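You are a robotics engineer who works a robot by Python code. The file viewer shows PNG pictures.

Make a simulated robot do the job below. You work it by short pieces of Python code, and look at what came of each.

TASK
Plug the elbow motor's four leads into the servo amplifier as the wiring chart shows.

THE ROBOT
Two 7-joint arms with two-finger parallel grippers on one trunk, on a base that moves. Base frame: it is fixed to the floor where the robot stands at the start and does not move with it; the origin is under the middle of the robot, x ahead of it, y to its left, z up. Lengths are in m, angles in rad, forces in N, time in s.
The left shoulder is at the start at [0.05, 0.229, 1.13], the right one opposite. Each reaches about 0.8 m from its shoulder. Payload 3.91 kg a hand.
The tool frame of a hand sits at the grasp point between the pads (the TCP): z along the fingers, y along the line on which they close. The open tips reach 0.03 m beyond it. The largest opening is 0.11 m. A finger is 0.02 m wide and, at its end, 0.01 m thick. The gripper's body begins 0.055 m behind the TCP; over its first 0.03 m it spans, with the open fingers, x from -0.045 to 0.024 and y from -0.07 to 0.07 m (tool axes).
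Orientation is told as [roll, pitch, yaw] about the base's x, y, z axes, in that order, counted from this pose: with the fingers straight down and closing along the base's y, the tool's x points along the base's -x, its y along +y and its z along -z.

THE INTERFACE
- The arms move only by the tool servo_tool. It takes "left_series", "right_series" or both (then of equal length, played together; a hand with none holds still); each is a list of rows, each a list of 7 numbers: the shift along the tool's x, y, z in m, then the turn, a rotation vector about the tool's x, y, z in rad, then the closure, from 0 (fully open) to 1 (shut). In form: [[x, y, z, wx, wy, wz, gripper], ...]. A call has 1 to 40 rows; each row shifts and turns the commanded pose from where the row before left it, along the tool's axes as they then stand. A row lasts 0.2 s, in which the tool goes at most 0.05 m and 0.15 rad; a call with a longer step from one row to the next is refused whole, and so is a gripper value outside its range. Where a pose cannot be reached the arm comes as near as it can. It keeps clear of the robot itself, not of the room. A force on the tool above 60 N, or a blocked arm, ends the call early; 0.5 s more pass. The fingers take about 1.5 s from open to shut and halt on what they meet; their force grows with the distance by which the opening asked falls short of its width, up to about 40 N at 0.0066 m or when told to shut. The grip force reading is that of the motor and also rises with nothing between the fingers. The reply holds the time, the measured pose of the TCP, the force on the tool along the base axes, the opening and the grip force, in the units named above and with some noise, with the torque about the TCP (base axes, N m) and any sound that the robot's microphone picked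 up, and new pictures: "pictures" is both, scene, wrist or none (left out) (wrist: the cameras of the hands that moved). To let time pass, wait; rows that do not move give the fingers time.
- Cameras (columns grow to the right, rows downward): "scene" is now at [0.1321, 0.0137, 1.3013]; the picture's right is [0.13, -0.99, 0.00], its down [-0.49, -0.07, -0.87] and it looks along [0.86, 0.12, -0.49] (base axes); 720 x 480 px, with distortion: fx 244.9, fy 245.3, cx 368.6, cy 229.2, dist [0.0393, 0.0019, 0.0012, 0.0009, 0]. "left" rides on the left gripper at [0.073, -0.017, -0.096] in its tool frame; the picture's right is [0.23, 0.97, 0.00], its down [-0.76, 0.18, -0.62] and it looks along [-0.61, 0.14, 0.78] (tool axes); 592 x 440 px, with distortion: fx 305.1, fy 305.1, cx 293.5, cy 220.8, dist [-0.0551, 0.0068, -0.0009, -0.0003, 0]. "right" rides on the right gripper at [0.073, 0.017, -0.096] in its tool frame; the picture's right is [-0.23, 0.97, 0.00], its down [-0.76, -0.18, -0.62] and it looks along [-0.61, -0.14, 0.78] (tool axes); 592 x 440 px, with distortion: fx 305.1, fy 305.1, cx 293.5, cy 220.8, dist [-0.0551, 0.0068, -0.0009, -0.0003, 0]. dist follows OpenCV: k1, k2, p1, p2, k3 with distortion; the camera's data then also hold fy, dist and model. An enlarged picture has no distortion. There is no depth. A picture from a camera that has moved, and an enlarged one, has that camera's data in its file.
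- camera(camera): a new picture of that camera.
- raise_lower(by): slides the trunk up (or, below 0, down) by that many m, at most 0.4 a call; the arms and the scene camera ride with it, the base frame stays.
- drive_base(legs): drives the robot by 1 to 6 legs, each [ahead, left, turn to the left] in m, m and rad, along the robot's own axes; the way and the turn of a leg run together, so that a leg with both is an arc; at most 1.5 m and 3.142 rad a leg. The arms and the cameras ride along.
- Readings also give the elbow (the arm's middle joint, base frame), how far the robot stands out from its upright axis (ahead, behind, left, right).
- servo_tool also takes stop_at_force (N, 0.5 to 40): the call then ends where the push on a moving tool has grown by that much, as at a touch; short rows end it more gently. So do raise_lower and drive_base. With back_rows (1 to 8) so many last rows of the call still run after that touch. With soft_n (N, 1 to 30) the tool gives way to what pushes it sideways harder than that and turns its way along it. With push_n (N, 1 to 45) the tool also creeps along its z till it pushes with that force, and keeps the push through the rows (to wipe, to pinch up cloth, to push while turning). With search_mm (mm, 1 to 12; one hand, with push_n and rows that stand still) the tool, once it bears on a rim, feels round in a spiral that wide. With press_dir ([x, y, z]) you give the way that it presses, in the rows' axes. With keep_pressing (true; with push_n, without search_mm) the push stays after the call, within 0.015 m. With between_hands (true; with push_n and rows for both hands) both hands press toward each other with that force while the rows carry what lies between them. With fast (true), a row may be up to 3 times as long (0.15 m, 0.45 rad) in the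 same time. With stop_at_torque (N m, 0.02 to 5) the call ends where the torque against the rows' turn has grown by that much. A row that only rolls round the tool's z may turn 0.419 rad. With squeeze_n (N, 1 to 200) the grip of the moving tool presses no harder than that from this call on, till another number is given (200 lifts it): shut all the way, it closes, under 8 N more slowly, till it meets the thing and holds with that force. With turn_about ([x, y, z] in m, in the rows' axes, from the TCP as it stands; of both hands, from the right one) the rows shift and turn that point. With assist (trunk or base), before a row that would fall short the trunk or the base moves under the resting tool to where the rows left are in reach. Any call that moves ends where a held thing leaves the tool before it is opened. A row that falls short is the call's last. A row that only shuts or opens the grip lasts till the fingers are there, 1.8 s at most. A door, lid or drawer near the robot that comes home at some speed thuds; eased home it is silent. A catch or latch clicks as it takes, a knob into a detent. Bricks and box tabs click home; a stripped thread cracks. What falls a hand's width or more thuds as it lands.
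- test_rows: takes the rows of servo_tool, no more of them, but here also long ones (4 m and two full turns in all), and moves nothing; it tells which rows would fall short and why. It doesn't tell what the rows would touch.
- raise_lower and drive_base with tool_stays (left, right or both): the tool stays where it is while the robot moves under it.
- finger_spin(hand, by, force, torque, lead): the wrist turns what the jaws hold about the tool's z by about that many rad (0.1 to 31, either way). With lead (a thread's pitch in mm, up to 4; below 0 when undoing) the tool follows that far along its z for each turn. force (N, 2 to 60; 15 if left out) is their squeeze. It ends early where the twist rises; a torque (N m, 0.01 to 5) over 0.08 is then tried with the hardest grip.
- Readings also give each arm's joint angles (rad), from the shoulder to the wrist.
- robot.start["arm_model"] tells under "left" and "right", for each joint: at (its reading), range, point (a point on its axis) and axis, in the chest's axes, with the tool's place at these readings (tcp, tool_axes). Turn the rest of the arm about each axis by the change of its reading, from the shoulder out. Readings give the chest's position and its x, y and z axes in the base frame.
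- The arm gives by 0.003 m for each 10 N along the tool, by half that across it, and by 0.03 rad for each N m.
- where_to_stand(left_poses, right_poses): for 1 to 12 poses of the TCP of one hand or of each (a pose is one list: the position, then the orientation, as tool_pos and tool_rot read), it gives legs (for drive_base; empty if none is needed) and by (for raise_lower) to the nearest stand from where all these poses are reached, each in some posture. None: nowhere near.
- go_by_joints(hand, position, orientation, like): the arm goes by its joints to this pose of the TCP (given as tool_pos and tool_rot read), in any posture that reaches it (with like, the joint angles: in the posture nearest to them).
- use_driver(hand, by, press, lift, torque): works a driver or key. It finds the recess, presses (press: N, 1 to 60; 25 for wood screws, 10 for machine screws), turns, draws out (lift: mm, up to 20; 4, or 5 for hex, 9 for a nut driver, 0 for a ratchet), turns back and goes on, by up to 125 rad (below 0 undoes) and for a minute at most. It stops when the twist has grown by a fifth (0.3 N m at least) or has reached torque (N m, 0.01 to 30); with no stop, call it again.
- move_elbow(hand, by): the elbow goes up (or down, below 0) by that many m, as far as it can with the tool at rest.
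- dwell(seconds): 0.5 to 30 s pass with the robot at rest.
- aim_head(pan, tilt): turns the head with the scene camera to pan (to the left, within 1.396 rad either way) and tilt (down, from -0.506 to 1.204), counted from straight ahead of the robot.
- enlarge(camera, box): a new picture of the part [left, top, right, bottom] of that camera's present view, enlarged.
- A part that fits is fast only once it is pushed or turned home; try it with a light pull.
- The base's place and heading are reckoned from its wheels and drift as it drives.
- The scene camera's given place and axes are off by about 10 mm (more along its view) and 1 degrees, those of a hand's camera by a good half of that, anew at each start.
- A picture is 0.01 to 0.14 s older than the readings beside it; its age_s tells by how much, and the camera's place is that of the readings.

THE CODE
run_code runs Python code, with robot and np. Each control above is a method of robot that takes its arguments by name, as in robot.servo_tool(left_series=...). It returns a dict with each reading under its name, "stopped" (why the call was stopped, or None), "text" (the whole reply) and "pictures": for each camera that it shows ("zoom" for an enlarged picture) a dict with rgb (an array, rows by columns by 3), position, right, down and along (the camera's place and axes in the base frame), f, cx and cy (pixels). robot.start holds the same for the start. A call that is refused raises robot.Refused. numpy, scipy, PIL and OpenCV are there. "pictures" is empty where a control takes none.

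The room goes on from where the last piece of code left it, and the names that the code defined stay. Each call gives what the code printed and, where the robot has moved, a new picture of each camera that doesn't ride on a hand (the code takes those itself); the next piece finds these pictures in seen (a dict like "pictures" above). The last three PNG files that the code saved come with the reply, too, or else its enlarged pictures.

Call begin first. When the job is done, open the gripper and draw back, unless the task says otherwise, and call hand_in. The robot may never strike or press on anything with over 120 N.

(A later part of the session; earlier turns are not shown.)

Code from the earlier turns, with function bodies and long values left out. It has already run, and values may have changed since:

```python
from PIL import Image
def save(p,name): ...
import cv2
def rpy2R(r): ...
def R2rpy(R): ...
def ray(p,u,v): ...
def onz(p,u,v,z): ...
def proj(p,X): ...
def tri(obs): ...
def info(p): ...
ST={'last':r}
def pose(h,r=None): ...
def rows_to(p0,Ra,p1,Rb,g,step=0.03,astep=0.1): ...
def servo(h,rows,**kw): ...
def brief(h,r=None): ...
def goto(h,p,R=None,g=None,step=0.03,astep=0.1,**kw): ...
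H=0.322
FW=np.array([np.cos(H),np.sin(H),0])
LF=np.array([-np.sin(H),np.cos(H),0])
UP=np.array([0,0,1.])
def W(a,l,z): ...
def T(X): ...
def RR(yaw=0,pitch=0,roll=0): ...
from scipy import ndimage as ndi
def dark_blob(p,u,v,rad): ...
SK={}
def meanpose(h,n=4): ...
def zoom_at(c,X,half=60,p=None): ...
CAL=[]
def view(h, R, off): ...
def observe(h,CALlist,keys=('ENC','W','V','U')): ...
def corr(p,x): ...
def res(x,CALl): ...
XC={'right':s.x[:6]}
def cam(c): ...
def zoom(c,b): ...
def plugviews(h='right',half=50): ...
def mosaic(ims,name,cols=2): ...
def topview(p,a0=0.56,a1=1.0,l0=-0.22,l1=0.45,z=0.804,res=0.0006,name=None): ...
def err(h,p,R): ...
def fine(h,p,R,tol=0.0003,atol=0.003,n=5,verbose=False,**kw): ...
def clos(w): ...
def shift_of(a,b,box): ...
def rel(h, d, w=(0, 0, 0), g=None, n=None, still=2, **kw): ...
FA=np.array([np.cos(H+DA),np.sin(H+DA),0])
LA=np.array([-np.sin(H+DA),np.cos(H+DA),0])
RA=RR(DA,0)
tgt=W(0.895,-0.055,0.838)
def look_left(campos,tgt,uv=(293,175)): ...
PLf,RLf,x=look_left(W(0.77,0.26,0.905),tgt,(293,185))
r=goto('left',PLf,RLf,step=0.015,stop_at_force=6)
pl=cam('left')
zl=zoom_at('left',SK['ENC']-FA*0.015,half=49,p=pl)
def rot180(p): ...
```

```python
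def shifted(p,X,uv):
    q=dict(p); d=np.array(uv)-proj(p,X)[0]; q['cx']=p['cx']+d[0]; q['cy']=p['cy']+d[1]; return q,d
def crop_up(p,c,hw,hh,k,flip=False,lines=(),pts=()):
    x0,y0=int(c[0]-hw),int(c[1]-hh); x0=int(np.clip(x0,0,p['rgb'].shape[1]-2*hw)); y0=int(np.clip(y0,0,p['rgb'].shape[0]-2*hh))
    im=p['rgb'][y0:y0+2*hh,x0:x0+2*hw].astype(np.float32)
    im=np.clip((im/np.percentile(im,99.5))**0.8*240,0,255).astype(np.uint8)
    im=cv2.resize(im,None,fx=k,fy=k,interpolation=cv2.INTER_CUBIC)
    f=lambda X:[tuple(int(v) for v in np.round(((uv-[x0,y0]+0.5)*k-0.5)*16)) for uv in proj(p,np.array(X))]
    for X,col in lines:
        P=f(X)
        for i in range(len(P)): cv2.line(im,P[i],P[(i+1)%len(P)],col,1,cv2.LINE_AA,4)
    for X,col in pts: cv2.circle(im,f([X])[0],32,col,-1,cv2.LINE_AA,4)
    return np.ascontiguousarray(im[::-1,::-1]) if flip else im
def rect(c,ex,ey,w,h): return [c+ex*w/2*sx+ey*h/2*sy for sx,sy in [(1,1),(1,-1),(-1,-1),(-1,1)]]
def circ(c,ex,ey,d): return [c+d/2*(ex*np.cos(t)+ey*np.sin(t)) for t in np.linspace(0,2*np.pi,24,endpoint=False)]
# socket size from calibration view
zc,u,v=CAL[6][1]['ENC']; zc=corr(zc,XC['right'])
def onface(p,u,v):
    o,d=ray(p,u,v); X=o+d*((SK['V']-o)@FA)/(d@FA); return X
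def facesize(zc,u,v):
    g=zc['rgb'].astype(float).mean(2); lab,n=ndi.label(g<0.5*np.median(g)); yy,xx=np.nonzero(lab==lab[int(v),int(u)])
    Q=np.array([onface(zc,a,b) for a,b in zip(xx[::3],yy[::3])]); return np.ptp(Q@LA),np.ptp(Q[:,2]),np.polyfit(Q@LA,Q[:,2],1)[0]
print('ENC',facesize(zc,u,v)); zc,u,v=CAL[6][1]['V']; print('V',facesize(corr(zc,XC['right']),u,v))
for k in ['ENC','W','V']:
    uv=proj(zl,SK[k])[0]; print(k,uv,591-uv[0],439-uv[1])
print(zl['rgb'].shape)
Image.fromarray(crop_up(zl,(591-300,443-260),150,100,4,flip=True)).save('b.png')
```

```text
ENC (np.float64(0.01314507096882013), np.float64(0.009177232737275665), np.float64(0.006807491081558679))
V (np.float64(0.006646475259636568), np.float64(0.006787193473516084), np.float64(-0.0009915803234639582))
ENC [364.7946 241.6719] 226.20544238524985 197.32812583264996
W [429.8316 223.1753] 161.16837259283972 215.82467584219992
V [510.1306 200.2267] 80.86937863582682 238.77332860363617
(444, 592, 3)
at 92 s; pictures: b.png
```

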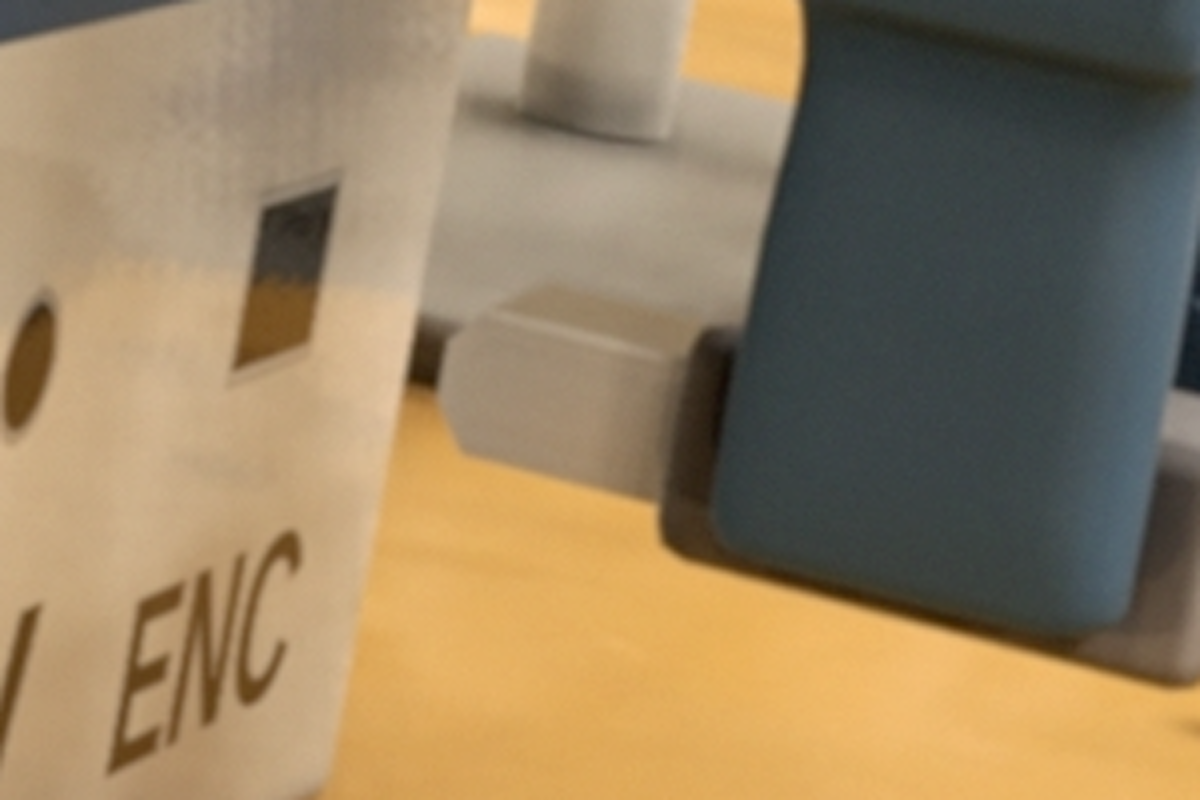

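```python
def A_(X,k): 
    d=np.array(X)-SK[k]; return (np.array([d@FA,d@LA,d[2]])*1000).round(2)
def onl(p,u,v,k,l):
    o,d=ray(p,u,v); return o+d*((SK[k]+LA*l-o)@LA)/(d@LA)
cv=lambda X,Y:(141+(1199-X+0.5)/4-0.5,83+(799-Y+0.5)/4-0.5)
sc=np.mean([cv(262,209),cv(340,181),cv(311,341),cv(233,370)],0)
zs,d=shifted(zl,SK['ENC'],sc); print(d)
for n,q in {'topch':(497,310),'botch':(465,452),'tip':(441,372),'topbase':(660,356),'botbase':(658,499)}.items():
    print(n,A_(onl(zs,*cv(*q),'ENC',0.006),'ENC'))
print('sock corners',[A_(onface(zs,*cv(*q)),'ENC') for q in [(262,209),(340,181),(311,341),(233,370)]])
zr=zoom('right',[245,170,345,245]); 
Image.fromarray(crop_up(zr,(296,222),296,222,2,lines=[(rect(SK['ENC'],LA,UP,0.0131,0.0091),(0,255,0))])).save('a.png')
print(info(zr))
```

```text
[  3.9554 -28.1094]
topch [-13.71   6.     1.88]
botch [-13.38   6.    -5.87]
tip [-11.3    6.    -2.03]
topbase [-22.83   6.     1.53]
botbase [-24.11   6.    -5.83]
sock corners [array([-0.06,  6.36,  4.27]), array([-0.06, -6.27,  4.69]), array([-0.06, -6.24, -4.31]), array([-0.06,  6.38, -4.52])]
{'position': array([0.7771, 0.158 , 0.9592]), 'right': array([-0.1078,  0.9942,  0.0054]), 'down': array([0.779 , 0.0811, 0.6217]), 'along': array([ 0.6177,  0.0712, -0.7832]), 'f': 1801.2, 'cx': 286.7, 'cy': 300.4, 'age_s': 0.052}
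at 92 s; pictures: a.png
```

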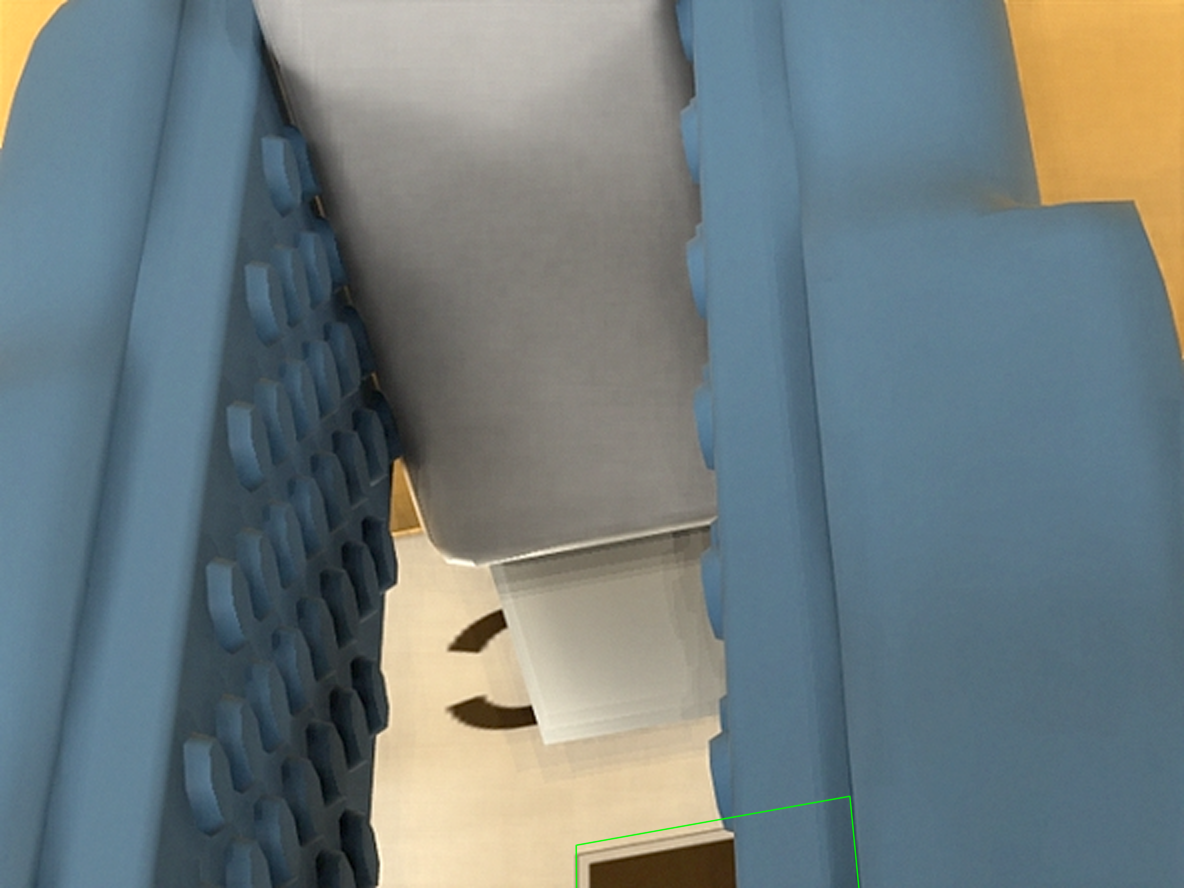

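```python
c2=lambda X,Y:((X+0.5)/2-0.5,(Y+0.5)/2-0.5)
print('corner',A_(onface(zr,*c2(590,864)),'ENC'))
for q in [(490,567),(543,742)]: print(A_(onz(zr,*c2(*q),SK['ENC'][2]+0.0019),'ENC'))
for q in [(255,0),(450,555)]: print(A_(onz(zr,*c2(*q),SK['ENC'][2]+0.003),'ENC'))
print(A_(pose('right')[0],'ENC'))
```

```text
corner [-0.06 -5.86 -2.98]
[-21.87  -5.11   1.9 ]
[-11.95  -5.23   1.9 ]
[-50.49  -6.84   3.  ]
[-23.7   -6.35   3.  ]
[-39.67  -0.85  22.2 ]
at 92 s; pictures: none, as the robot has not moved
```

```python
def relA(h,d,**kw):
    v=FA*d[0]+LA*d[1]+UP*d[2]; return rel(h,T(v),**kw)
def both(k,back=0.008,name='a.png',rb=(245,190,345,265)):
    zl=zoom_at('left',SK[k]-FA*back-UP*0.006,half=49); zr=zoom('right',rb)
    c=proj(zl,SK[k]-FA*back)[0]+[4,-28]
    x0=int(np.clip(int(c[0]-100),0,392)); y0=int(np.clip(int(c[1]-74),0,444-148))
    a=crop_up(zl,c,100,74,4,flip=True)
    c=(310,222); b=crop_up(zr,c,148,148,2)
    Image.fromarray(np.hstack([a,b])).save(name)
    cvl=lambda X,Y:(x0+(799-X+0.5)/4-0.5,y0+(591-Y+0.5)/4-0.5)
    cvr=lambda X,Y:(162+(X-800+0.5)/2-0.5,74+(Y+0.5)/2-0.5)
    return zl,zr,cvl,cvr
r=relA('right',(0.008,-0.0003,0.002),n=4,stop_at_force=3); brief('right'); print(A_(pose('right')[0],'ENC'))
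zl,zr,cvl,cvr=both('ENC')
```

```text
right pos [0.8593 0.167  0.8631] rot [0.004, 0.003, 0.342] F [-0.4, 0.0, 0.3] T [0.0, 0.0, -0.02] w 0.0146 ff 39.9 snd []
[-31.05   0.13  25.1 ]
at 93 s; pictures: scene, a.png
```

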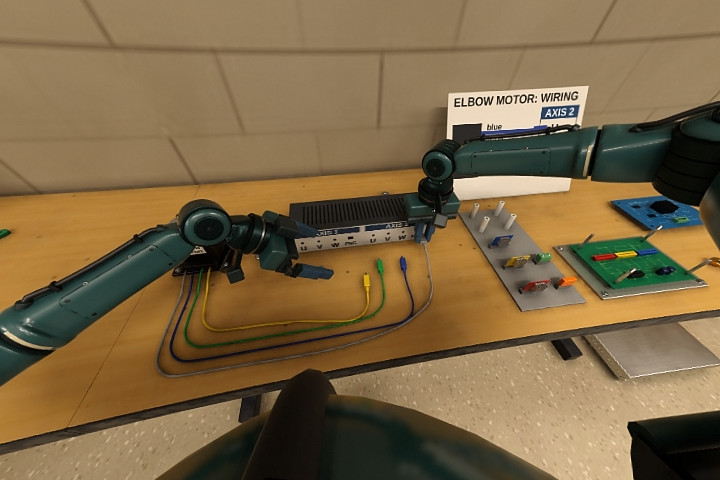

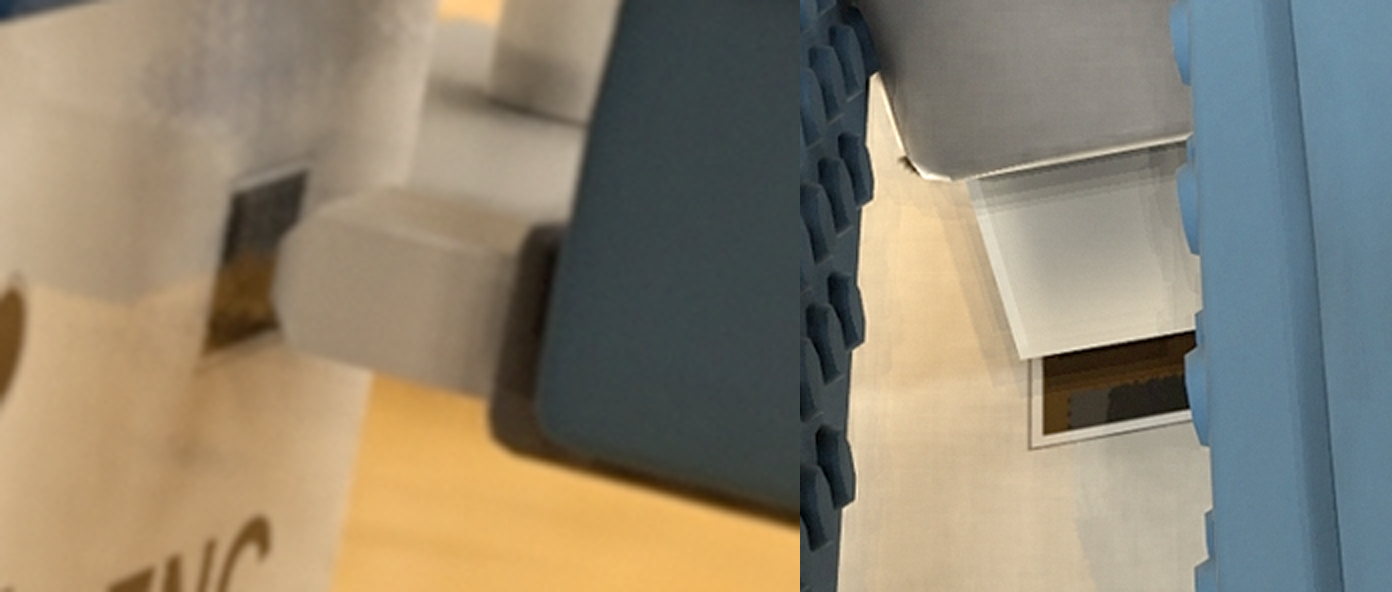

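```python
k='ENC'
zs,d=shifted(zl,SK[k]+LA*0.0063,np.mean([cvl(232,195),cvl(204,355)],0)); print(d)
for n,q in {'topch':(329,218),'botch':(298,350),'tip':(274,276),'topbase':(500,260),'botbase':(490,396)}.items():
    print(n,A_(onl(zs,*cvl(*q),k,0.006),k))
zs,d=shifted(zr,SK[k]-LA*0.0063+UP*0.0044,cvr(1044,436)); print(d)
for q in [(966,181),(1021,359)]: print(A_(onz(zs,*cvr(*q),SK[k][2]+0.004),k))
```

```text
[  3.6043 -28.9294]
topch [-5.42  6.    4.35]
botch [-5.03  6.   -2.93]
tip [-2.98  6.    0.64]
topbase [-15.07   6.     4.28]
botbase [-15.86   6.    -2.87]
[19.4278 10.3824]
[-14.35  -6.13   4.  ]
[-4.27 -6.28  4.  ]
at 93 s; pictures: none, as the robot has not moved
```

```python
def FAf(r,h='right'):
    f=np.array(r[h+'_ft_force']); return np.array([f@FA,f@LA,f[2]]).round(1)
def show(k):
    r=ST['last']; print('tcp',A_(pose('right')[0],k),'F',FAf(r),'rot',r['right_tool_rot'],'w',r['right_grip_width'],[l for l in r['text'].split('\n') if any(w in l for w in ('sound','hear','click','micro'))])
r=relA('right',(0.002,0,-0.0005),n=2,stop_at_force=4); show(k)
for i in range(4):
    r=relA('right',(0.002,0,0),n=2,stop_at_force=5); show(k)
    if r['stopped']: break
zl,zr,cvl,cvr=both('ENC')
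```

```text
tcp [-28.86   0.62  23.9 ] F [ 1.  -0.4 -0.3] rot [0.003, 0.001, 0.342] w 0.0146 []
tcp [-28.38   0.77  22.9 ] F [-0.2 -0.3  0.3] rot [0.003, 0.002, 0.341] w 0.0146 []
tcp [-25.87  -0.22  25.5 ] F [-1.8 -0.1  1.2] rot [0.001, 0.002, 0.341] w 0.0146 []
tcp [-24.81   0.67  25.  ] F [-4.6 -0.1  1.6] rot [0.005, 0.005, 0.339] w 0.0146 []
tcp [-23.55   0.65  24.4 ] F [-3.4 -0.1  0.3] rot [0.005, 0.006, 0.343] w 0.0146 []
at 98 s; pictures: scene, a.png
```

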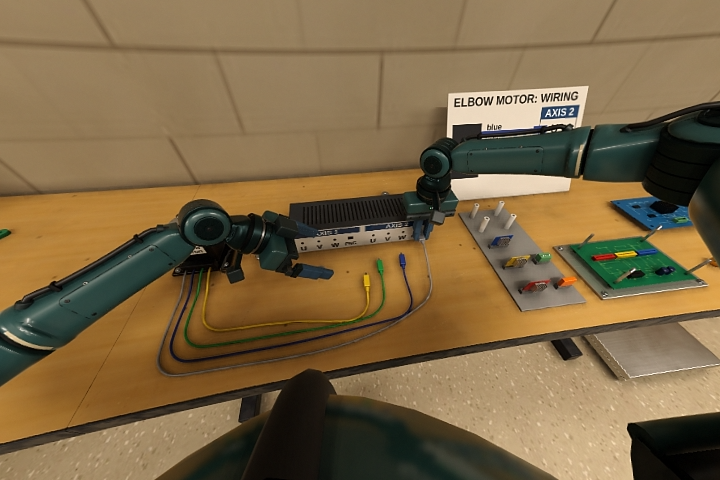

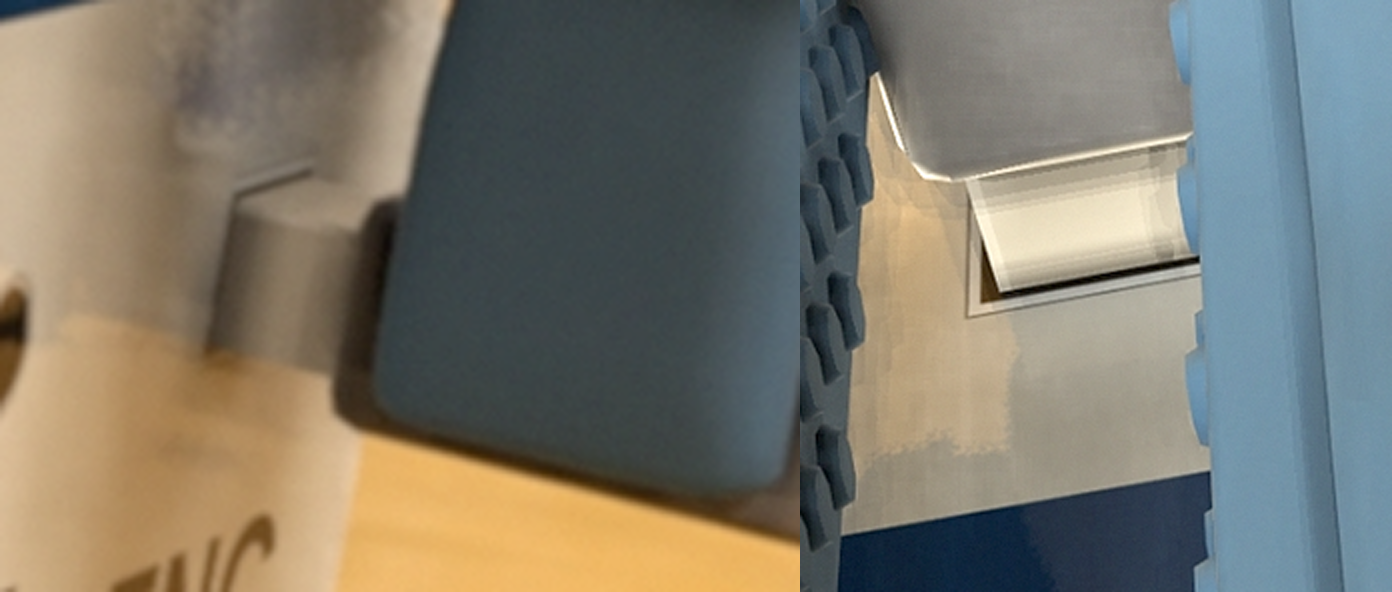

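```python
for i in range(8):
    r=relA('right',(0.0015,0,0),n=2,stop_at_force=10); show(k)
    if r['stopped'] or FAf(r)[0]<-16: break
print(r['text'][-400:])
zl,zr,cvl,cvr=both('ENC')
```

```text
tcp [-22.59   1.26  25.  ] F [-3.8  0.1  1.8] rot [0.003, 0.003, 0.341] w 0.0146 []
tcp [-21.8   -0.71  24.8 ] F [-6.4 -1.1  1.3] rot [0.004, 0.005, 0.342] w 0.0146 []
tcp [-21.49   0.77  24.6 ] F [-7.6  0.3  2.4] rot [0.003, 0.01, 0.342] w 0.0146 []
tcp [-21.49   0.77  24.6 ] F [-7.7 -0.1  0.6] rot [0.003, 0.01, 0.342] w 0.0146 []
tcp [-19.6    0.42  25.1 ] F [-10.4   0.1   5.3] rot [0.003, 0.012, 0.342] w 0.0146 []
tcp [-19.06   0.44  25.2 ] F [-12.2  -0.1   3. ] rot [0.005, 0.017, 0.342] w 0.0146 []
tcp [-17.27  -0.2   23.8 ] F [-9.1  1.8  1.7] rot [0.005, 0.012, 0.342] w 0.0146 ['heard: snap']
tcp [-16.15   0.26  25.1 ] F [-10.1  -1.6   3.7] rot [0.003, 0.011, 0.34] w 0.0146 []
.73]
right_elbow: [0.7268, -0.0649, 1.1528]
right joints allow a turn about the tool's z of: [2.269, -3.665]
trunk travel left (down, up): [-0.363, 0.14]
robot x, y, heading: [0.3035, 0.2101, 0.325]
stands out: [0.579, 0.295, 0.481, 0.468]
chest position: [0.3021, 0.2098, 1.1413]
chest axes: [[0.9476, 0.3195, 0.0014], [-0.3195, 0.9476, 0.0], [-0.0013, -0.0004, 1.0]]
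head pan, tilt: [-0.148, 0.801]
at 106 s; pictures: scene, a.png
```

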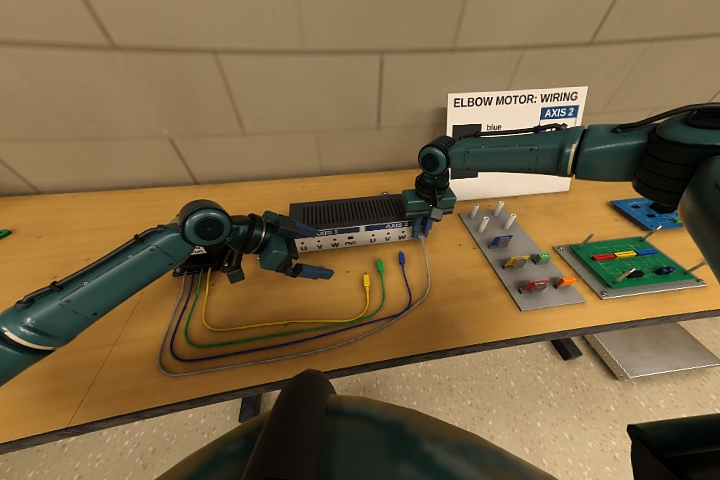

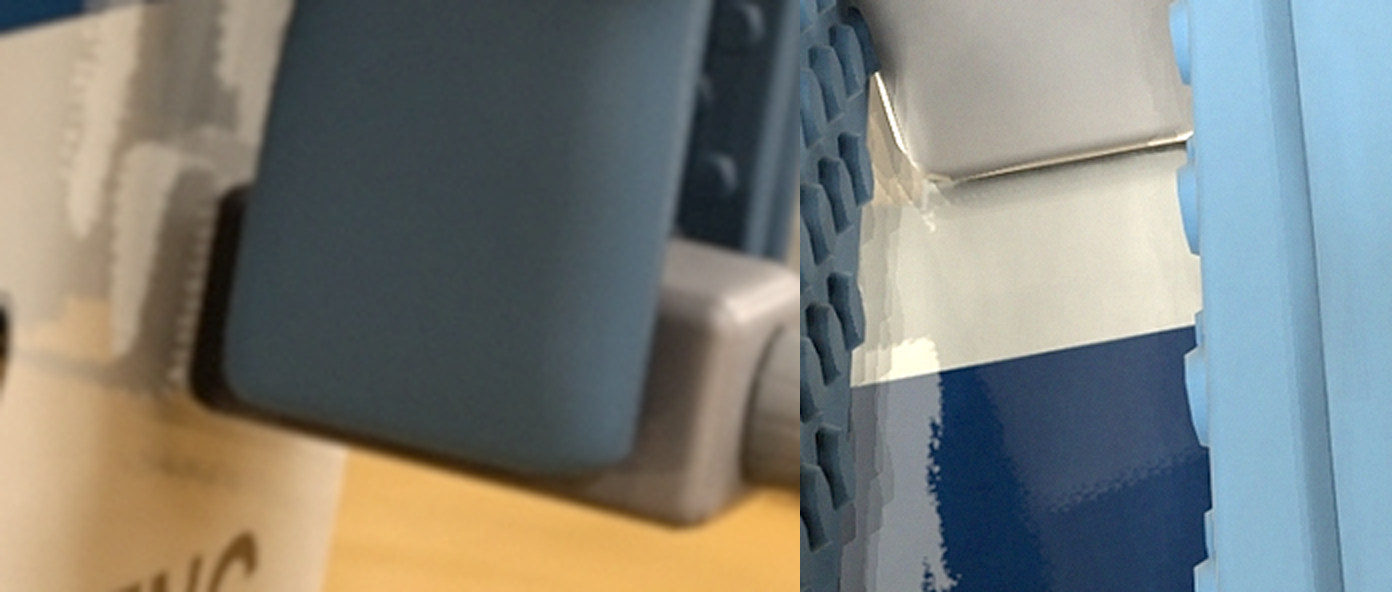

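```python
for i in range(4):
    r=relA('right',(0.001,0,0),n=1,stop_at_force=10); show(k)
    if r['stopped'] or FAf(r)[0]<-17: break
for i in range(14):
    f=FAf(ST['last'])
    r=relA('right',(-0.001,0,np.clip(f[2]*0.0001,-0.0005,0.0005)),n=1); show(k)
    if FAf(r)[0]>2.0: break
zl,zr,cvl,cvr=both('ENC')
```

```text
tcp [-16.    0.1  25.2] F [-13.2   0.4   5. ] rot [0.004, 0.015, 0.346] w 0.0146 []
tcp [-15.96   0.19  25.3 ] F [-16.6  -0.7   4.7] rot [0.002, 0.018, 0.343] w 0.0146 []
tcp [-15.78   0.12  25.4 ] F [-17.2  -0.3   4.8] rot [0.0, 0.022, 0.345] w 0.0146 []
tcp [-15.87   0.16  25.3 ] F [-14.6  -1.    3.1] rot [-0.001, 0.02, 0.345] w 0.0146 []
tcp [-15.87   0.16  25.3 ] F [-12.2  -1.4   0.3] rot [-0.001, 0.019, 0.344] w 0.0146 []
tcp [-15.96   0.19  25.3 ] F [-10.3  -1.    0.7] rot [-0.001, 0.019, 0.344] w 0.0146 []
tcp [-16.    0.1  25.2] F [-10.1  -0.3  -0.1] rot [0.001, 0.017, 0.344] w 0.0146 []
tcp [-16.06   0.22  25.1 ] F [-6.7 -0.8  0. ] rot [0.002, 0.011, 0.341] w 0.0146 []
tcp [-16.19   0.16  25.1 ] F [-5.   0.4 -1. ] rot [0.003, 0.009, 0.343] w 0.0146 []
tcp [-16.22   0.07  25.  ] F [-2.8  0.9 -1.9] rot [0.004, 0.005, 0.342] w 0.0146 []
tcp [-16.35   0.01  24.9 ] F [ 0.7  1.3 -1.7] rot [0.005, 0.003, 0.344] w 0.0146 []
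tcp [-16.44   0.04  24.9 ] F [ 2.6  2.6 -0.2] rot [0.004, -0.001, 0.344] w 0.0146 []
at 115 s; pictures: scene, a.png
```

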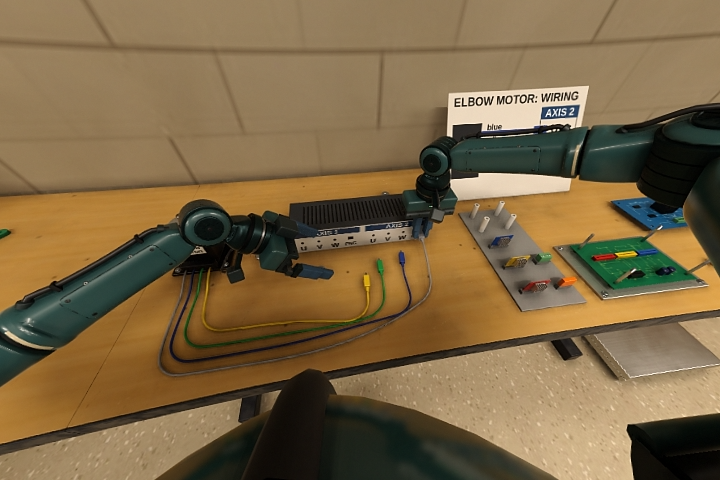

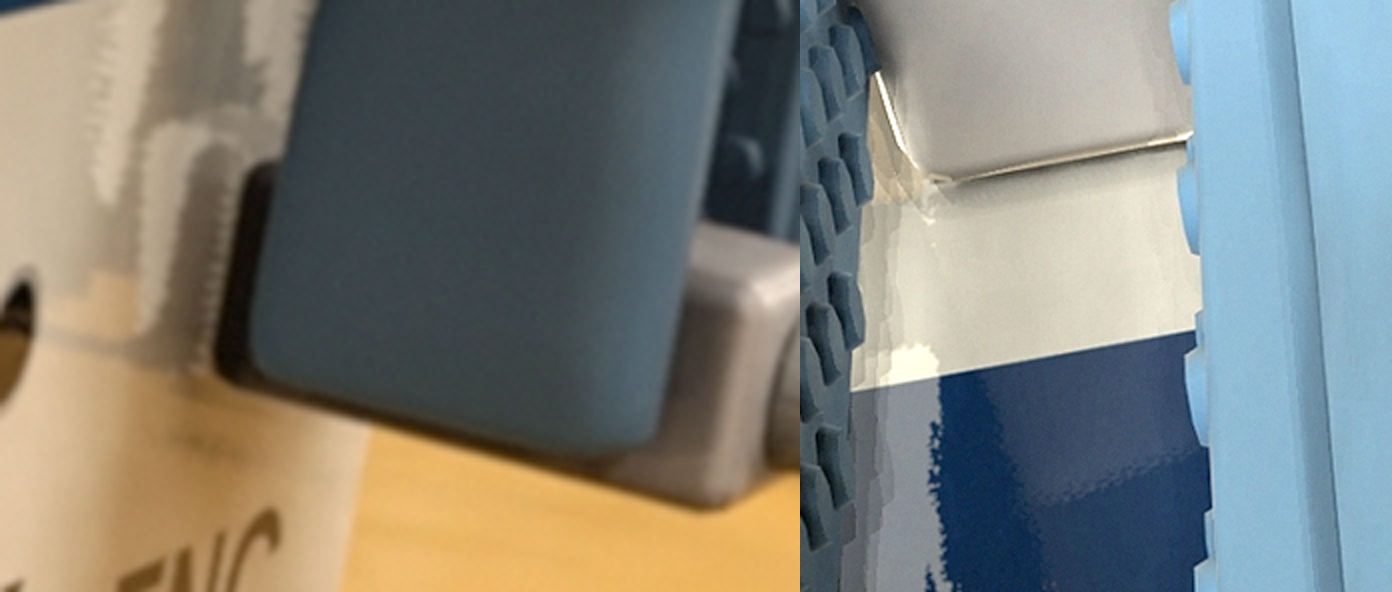

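```python
r=relA('right',(0.001,0.0005,0),n=1); show(k)
r=servo('right',[[0,0,0,0,0,0,clos(0.03)]]+[[0,0,0,0,0,0,clos(0.03)]]*2); show(k)
r=relA('right',(-0.003,0,0.05),stop_at_force=5); show(k)
zl=zoom_at('left',SK[k]-FA*0.015-UP*0.006,half=49); Image.fromarray(rot180(zl)).save('a.png')
r=goto('right',W(0.76,-0.05,0.95),RR(0,0.25),g=0.0)
p=cam('right'); save(p,'b.png'); topview(p,a0=0.6,a1=0.92,l0=-0.22,l1=0.15,z=0.805,res=0.0005,name='c.png');
```

```text
tcp [-16.44   0.04  24.9 ] F [ 2.3  0.9 -0.4] rot [0.003, -0.001, 0.342] w 0.0146 []
tcp [-16.44   0.04  24.8 ] F [-0.4  1.1  0.1] rot [0.003, -0.001, 0.342] w 0.0296 []
tcp [-19.39   1.3   74.6 ] F [-0.2  0.9 -0.7] rot [0.003, -0.001, 0.342] w 0.0296 []
at 121 s; pictures: scene, a.png, b.png, c.png
```

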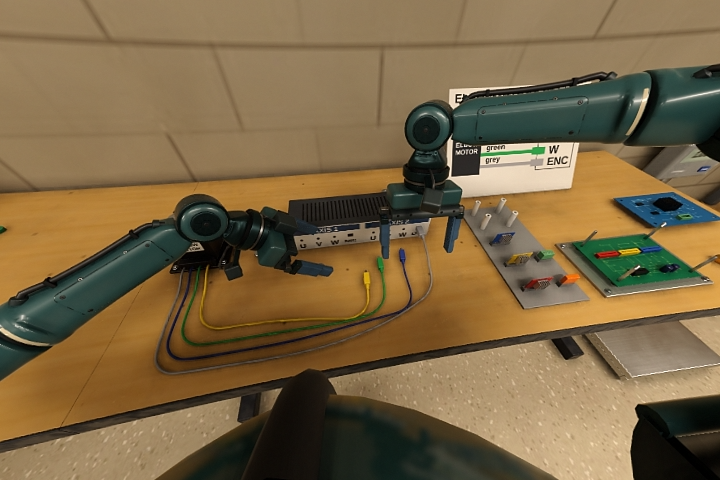

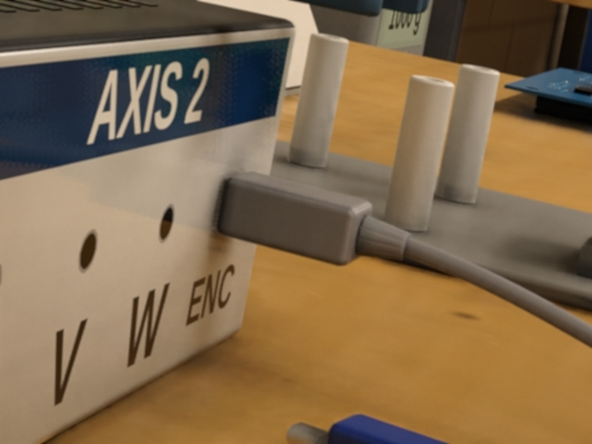

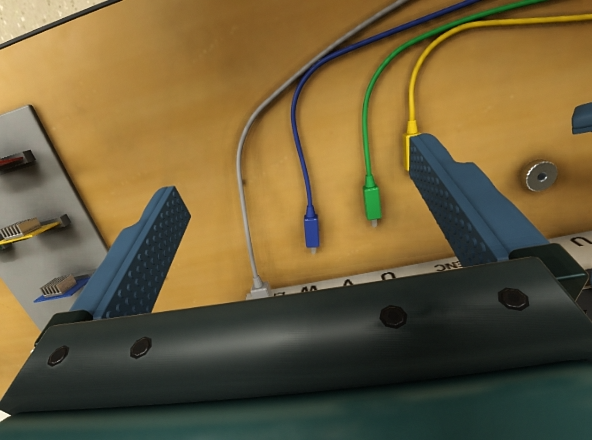

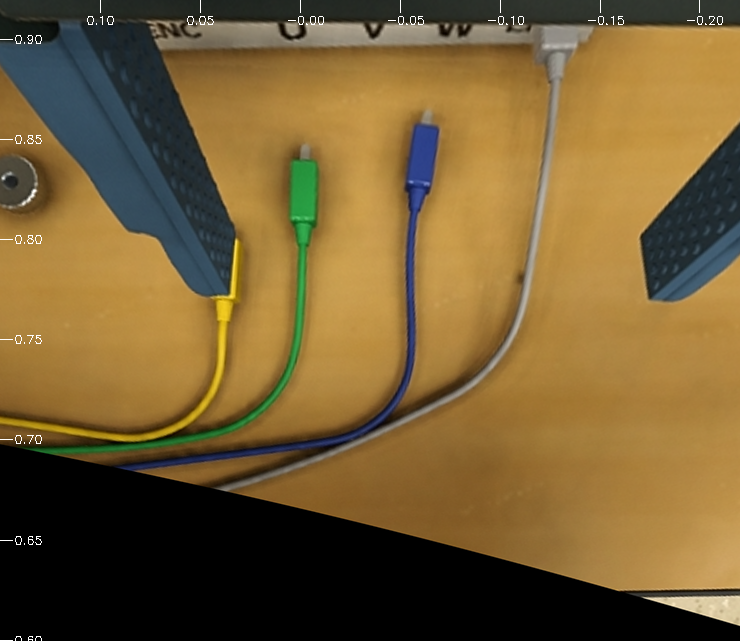

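```python
from scipy.optimize import minimize
def cmask(p,col):
    hsv=cv2.cvtColor(p['rgb'],cv2.COLOR_RGB2HSV).astype(int); h,s_,v=hsv[...,0],hsv[...,1],hsv[...,2]
    if col=='blue': return (h>108)&(h<130)&(s_>120)
    if col=='green': return (h>50)&(h<85)&(s_>100)
    if col=='yellow': return (h>=21)&(h<32)&(s_>205)
BL,BW,BH=0.029,0.0125,0.012
def plug_model(c,ex,ey,ez):
    box=[c+ex*sx*(BL/2-a)+ey*sy*(BW/2-b)+ez*sz*(BH/2-d) for sx in(-1,1) for sy in(-1,1) for sz in(-1,1) for a,b,d in [(0,.001,.001),(.001,0,.001),(.001,.001,0)]]
    cone=circ(c-ex*BL/2,ey,ez,0.009)+circ(c-ex*(BL/2+0.011),ey,ez,0.0056)
    return np.array(box),np.array(cone)
def render(p,parts):
    im=np.zeros(p['rgb'].shape[:2],np.uint8)
    for X in parts:
        hull=cv2.convexHull(np.round(proj(p,X)*16).astype(np.int32)); cv2.fillConvexPoly(im,hull,255,cv2.LINE_AA,4)
    return im/255.
def fit_plug(p,col,a,l,yaw=0,zc=0.8085):
    m=cmask(p,col).astype(np.float32); mb=cv2.GaussianBlur(m,(0,0),2)
    def mk(x):
        ex=np.cos(x[2]/20)*FW+np.sin(x[2]/20)*LF; ey=np.cross(UP,ex)
        return plug_model(W(x[0]/1000,x[1]/1000,zc),ex,ey,UP)
    f=lambda x:np.sum((render(p,mk(x))-mb)**2)
    best=None
    for da in (-5,0,5):
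        x0=np.array([a*1000+da,l*1000,yaw*20])
        s=minimize(f,x0,method='Nelder-Mead',options={'initial_simplex':np.vstack([x0,x0+np.eye(3)*3]),'xatol':0.03,'fatol':1})
        if best is None or s.fun<best.fun: best=s
    x=best.x; im=p['rgb'].copy()
    cs,_=cv2.findContours((render(p,mk(x))>0.5).astype(np.uint8),cv2.RETR_EXTERNAL,cv2.CHAIN_APPROX_NONE); cv2.drawContours(im,cs,-1,(255,0,0),1)
    return np.array([x[0]/1000,x[1]/1000,x[2]/20]),im
r=goto('right',W(0.825,-0.06,0.90),RR(0,0),g=clos(0.06)); ST['last']=robot.dwell(seconds=0.5)
z=zoom_at('right',W(0.835,-0.06,0.808),half=55)
xb,im=fit_plug(z,'blue',0.838,-0.06,-0.1); print(xb); Image.fromarray(im).save('a.png')
```

```text
[ 0.8397 -0.0594 -0.1409]
at 122 s; pictures: scene, a.png
```

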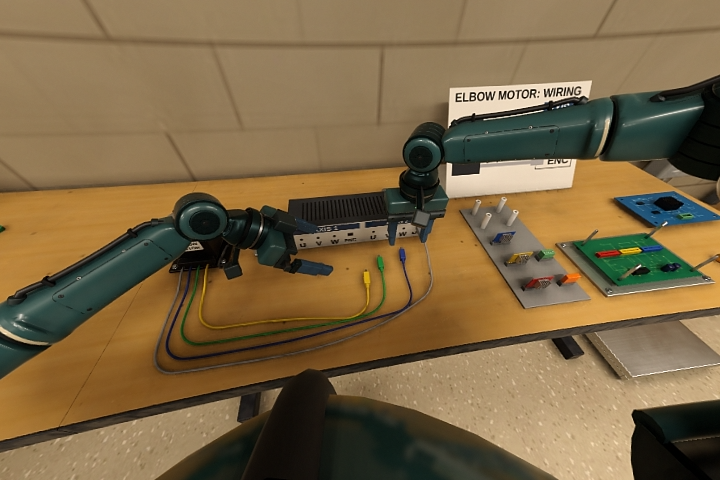

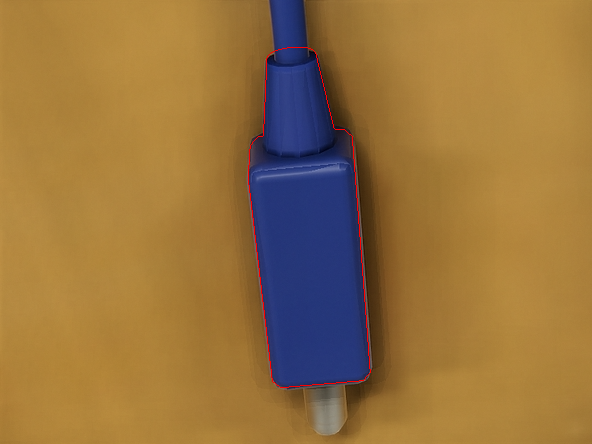

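```python
def pick(x,back=0.002,opening=0.032):
    ex=np.cos(x[2])*FW+np.sin(x[2])*LF
    P=W(x[0],x[1],0.8325)-ex*back; R=RR(x[2],0)
    r=goto('right',P+UP*0.035,R,g=clos(opening),step=0.02)
    r=goto('right',P+UP*0.016,R,step=0.01,stop_at_force=4); fine('right',P+UP*0.016,R,tol=0.0012,atol=0.008,n=3)
    e,w=err('right',P,R)
    r=rel('right',T(e)*[0.5,0.5,1],w=T(w)*0.5,n=8,stop_at_force=4); brief('right'); print('err',T(err('right',P,R)[0])*1000)
    return zoom('right',[215,110,375,250])
def shut():
    r=servo('right',[[0,0,0,0,0,0,1.0]],squeeze_n=10)
    r=servo('right',[[0,0,0,0,0,0,1.0]]*4,squeeze_n=200); brief('right')
    return zoom('right',[215,110,375,250])
za=pick(xb); zb=shut(); mosaic([za,zb],'a.png')
r=rel('right',(0,0,0.03),stop_at_force=6)
r=goto('right',W(0.79,-0.085,0.868),RR(-0.4,0),step=0.01,astep=0.05,stop_at_force=6); brief('right')
r=goto('right',W(0.755,-0.155,0.862),RR(-0.75,0),step=0.01,astep=0.05,stop_at_force=6); brief('right')
save(cam('right'),'b.png')
```

```text
fine: err mm [-0.12 -0.62 -1.6 ] rad [-0.0041 -0.0004  0.0001] it 2
right pos [0.8133 0.2095 0.8309] rot [0.002, 0.001, 0.181] F [-0.5, 0.6, -0.2] T [-0.01, -0.02, -0.04] w 0.0315 ff 0.0 snd []
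err [-0.052  -0.4304  1.6   ]
right pos [0.8131 0.2091 0.8299] rot [-0.005, 0.0, 0.181] F [-0.2, -0.8, 0.2] T [0.01, -0.01, -0.01] w 0.0116 ff 35.1 snd []
right pos [0.7767 0.1704 0.8698] rot [-0.003, 0.002, -0.079] F [0.2, 0.8, -1.2] T [0.0, -0.04, -0.01] w 0.0116 ff 34.5 snd []
right pos [0.7642 0.0917 0.8589] rot [0.006, 0.0, -0.423] F [0.5, -0.3, -0.2] T [0.0, -0.03, -0.01] w 0.0116 ff 35.5 snd []
at 139 s; pictures: scene, a.png, b.png
```

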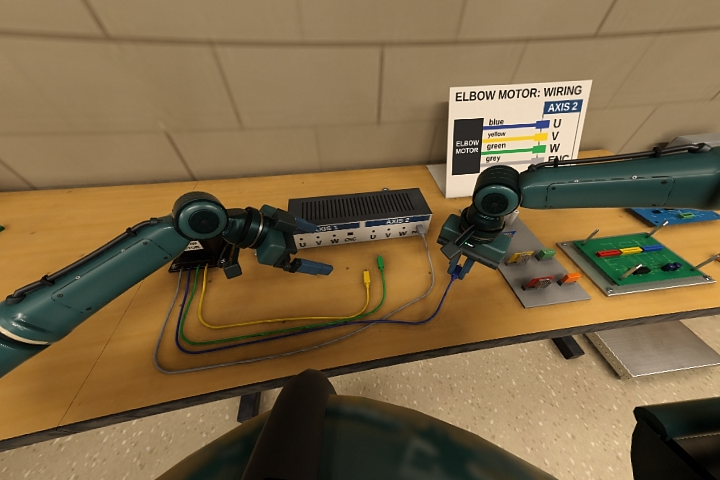

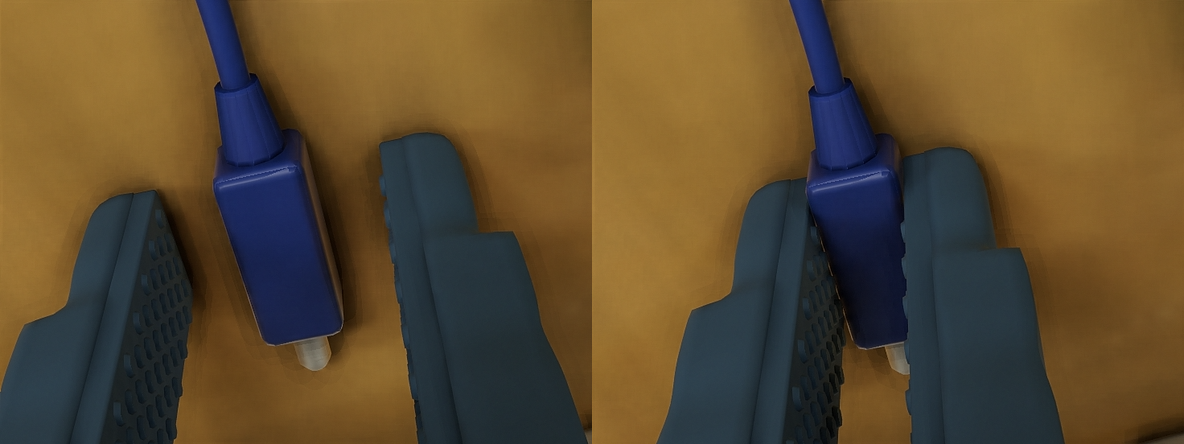

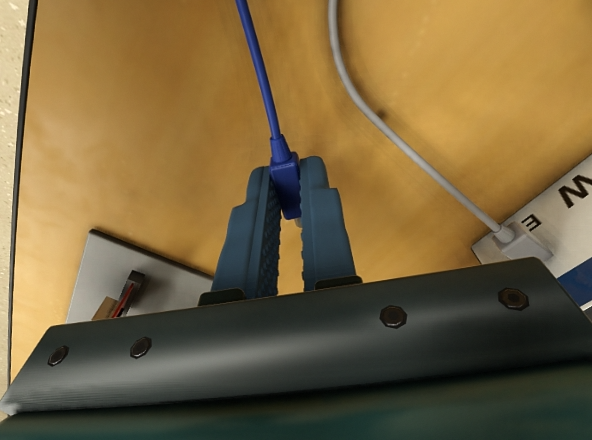

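```python
r=rel('right',(0,0.003,-0.02),n=4,stop_at_force=4)
r=rel('right',(0,0,-0.012),n=12,stop_at_force=2.5); brief('right')
r=servo('right',[[0,0,0,0,0,0,clos(0.03)]]*3); 
za=zoom('right',[215,110,375,250])
r=rel('right',(0,0,0.06)); zb=zoom('right',[215,60,375,200]); mosaic([za,zb],'a.png')
r=goto('right',W(0.81,-0.005,0.90),RR(0,0),g=clos(0.06)); ST['last']=robot.dwell(seconds=0.5)
p=cam('right'); save(p,'b.png')
z=zoom_at('right',W(0.821,-0.002,0.808),half=55)
xg,im=fit_plug(z,'green',0.823,-0.002,-0.03); print(xg); Image.fromarray(im).save('c.png')
```

```text
STOPPED: stopped in row 11 (right hand): the force on the tool changed by as much as was asked; the commanded pose now lies on the row's line, as far along as the tool got
right pos [0.7638 0.0944 0.8312] rot [0.006, 0.0, -0.423] F [0.3, 1.0, -0.2] T [-0.03, 0.01, 0.01] w 0.0116 ff 35.1 snd []
[ 0.8239 -0.0009 -0.0366]
at 148 s; pictures: scene, a.png, b.png, c.png
```

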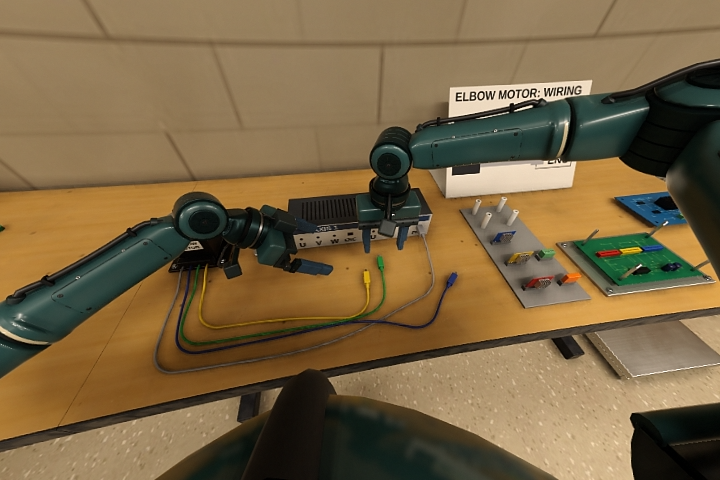

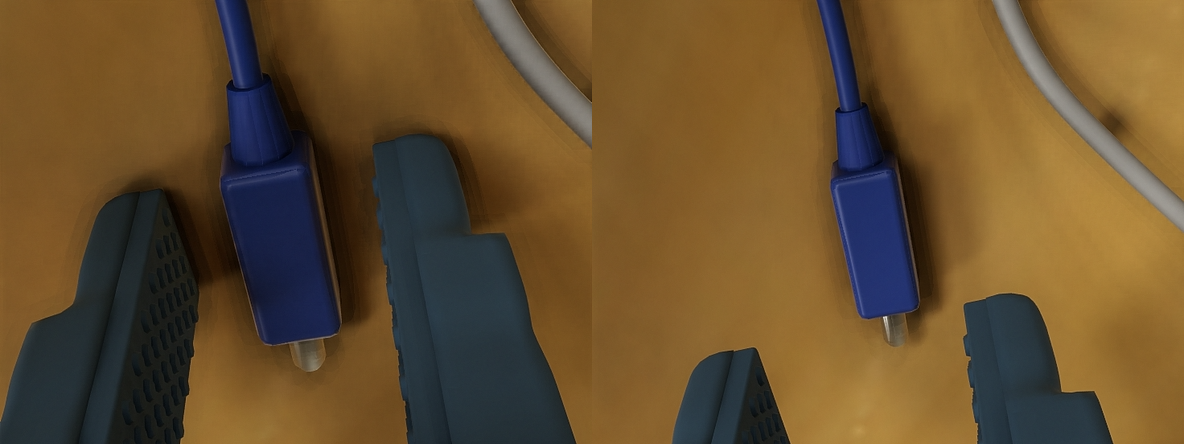

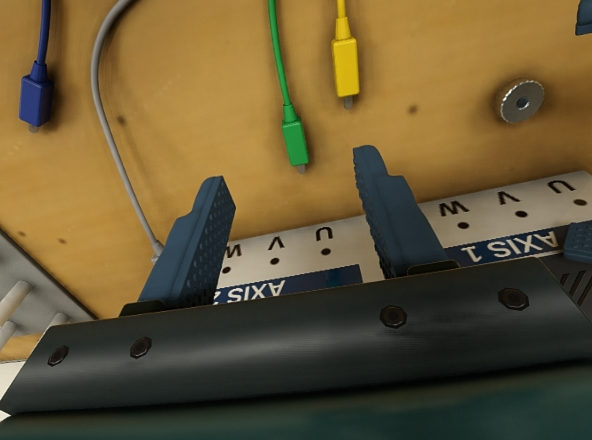

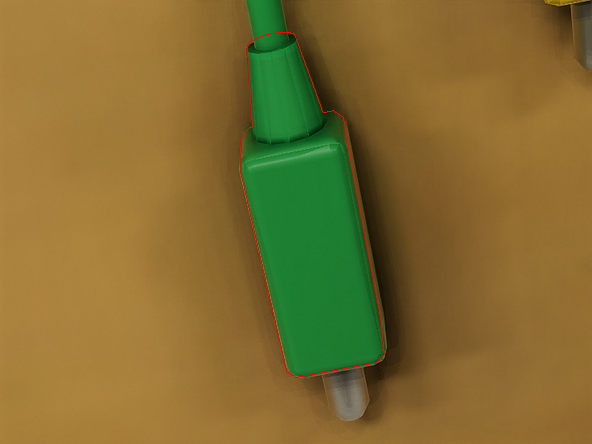

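```python
za=pick(xg,opening=0.030); zb=shut(); mosaic([za,zb],'b.png')
dz=pose('right')[0][2]-0.8075; print('dz',dz)
k='W'
r=rel('right',(0,0,0.032),stop_at_force=6)
r=goto('right',SK[k]-FA*0.055+UP*dz,RA,step=0.008,stop_at_force=6); brief('right')
Ppre=SK[k]-FA*(0.026+0.008)+UP*dz
r=goto('right',Ppre,RA,step=0.005,stop_at_force=4); fine('right',Ppre,RA,tol=0.0015,atol=0.007,n=2); show(k)
zl,zr,cvl,cvr=both(k)
```

```text
fine: err mm [-1.4 -1.6  0.5] rad [ 0.005  -0.0002 -0.0046] it 2
right pos [0.7798 0.259  0.832 ] rot [-0.005, 0.0, 0.29] F [0.2, 0.3, -0.1] T [0.01, -0.03, -0.04] w 0.0298 ff 0.0 snd []
err [0.1802 0.3015 0.5   ]
right pos [0.7798 0.2589 0.8322] rot [0.001, -0.003, 0.288] F [0.1, 0.0, 1.4] T [0.02, -0.01, 0.01] w 0.012 ff 40.0 snd []
dz 0.024700000000000055
right pos [0.8245 0.1943 0.8625] rot [-0.005, 0.0, 0.34] F [-0.1, 1.1, -0.2] T [-0.03, -0.01, 0.01] w 0.012 ff 39.7 snd []
fine: err mm [-0.67 -0.17  0.21] rad [-0.005  -0.0001 -0.0005] it 0
tcp [-33.33   0.15  24.49] F [ 0.1 -0.  -0.7] rot [0.005, 0.0, 0.341] w 0.012 []
at 164 s; pictures: scene, b.png, a.png
```

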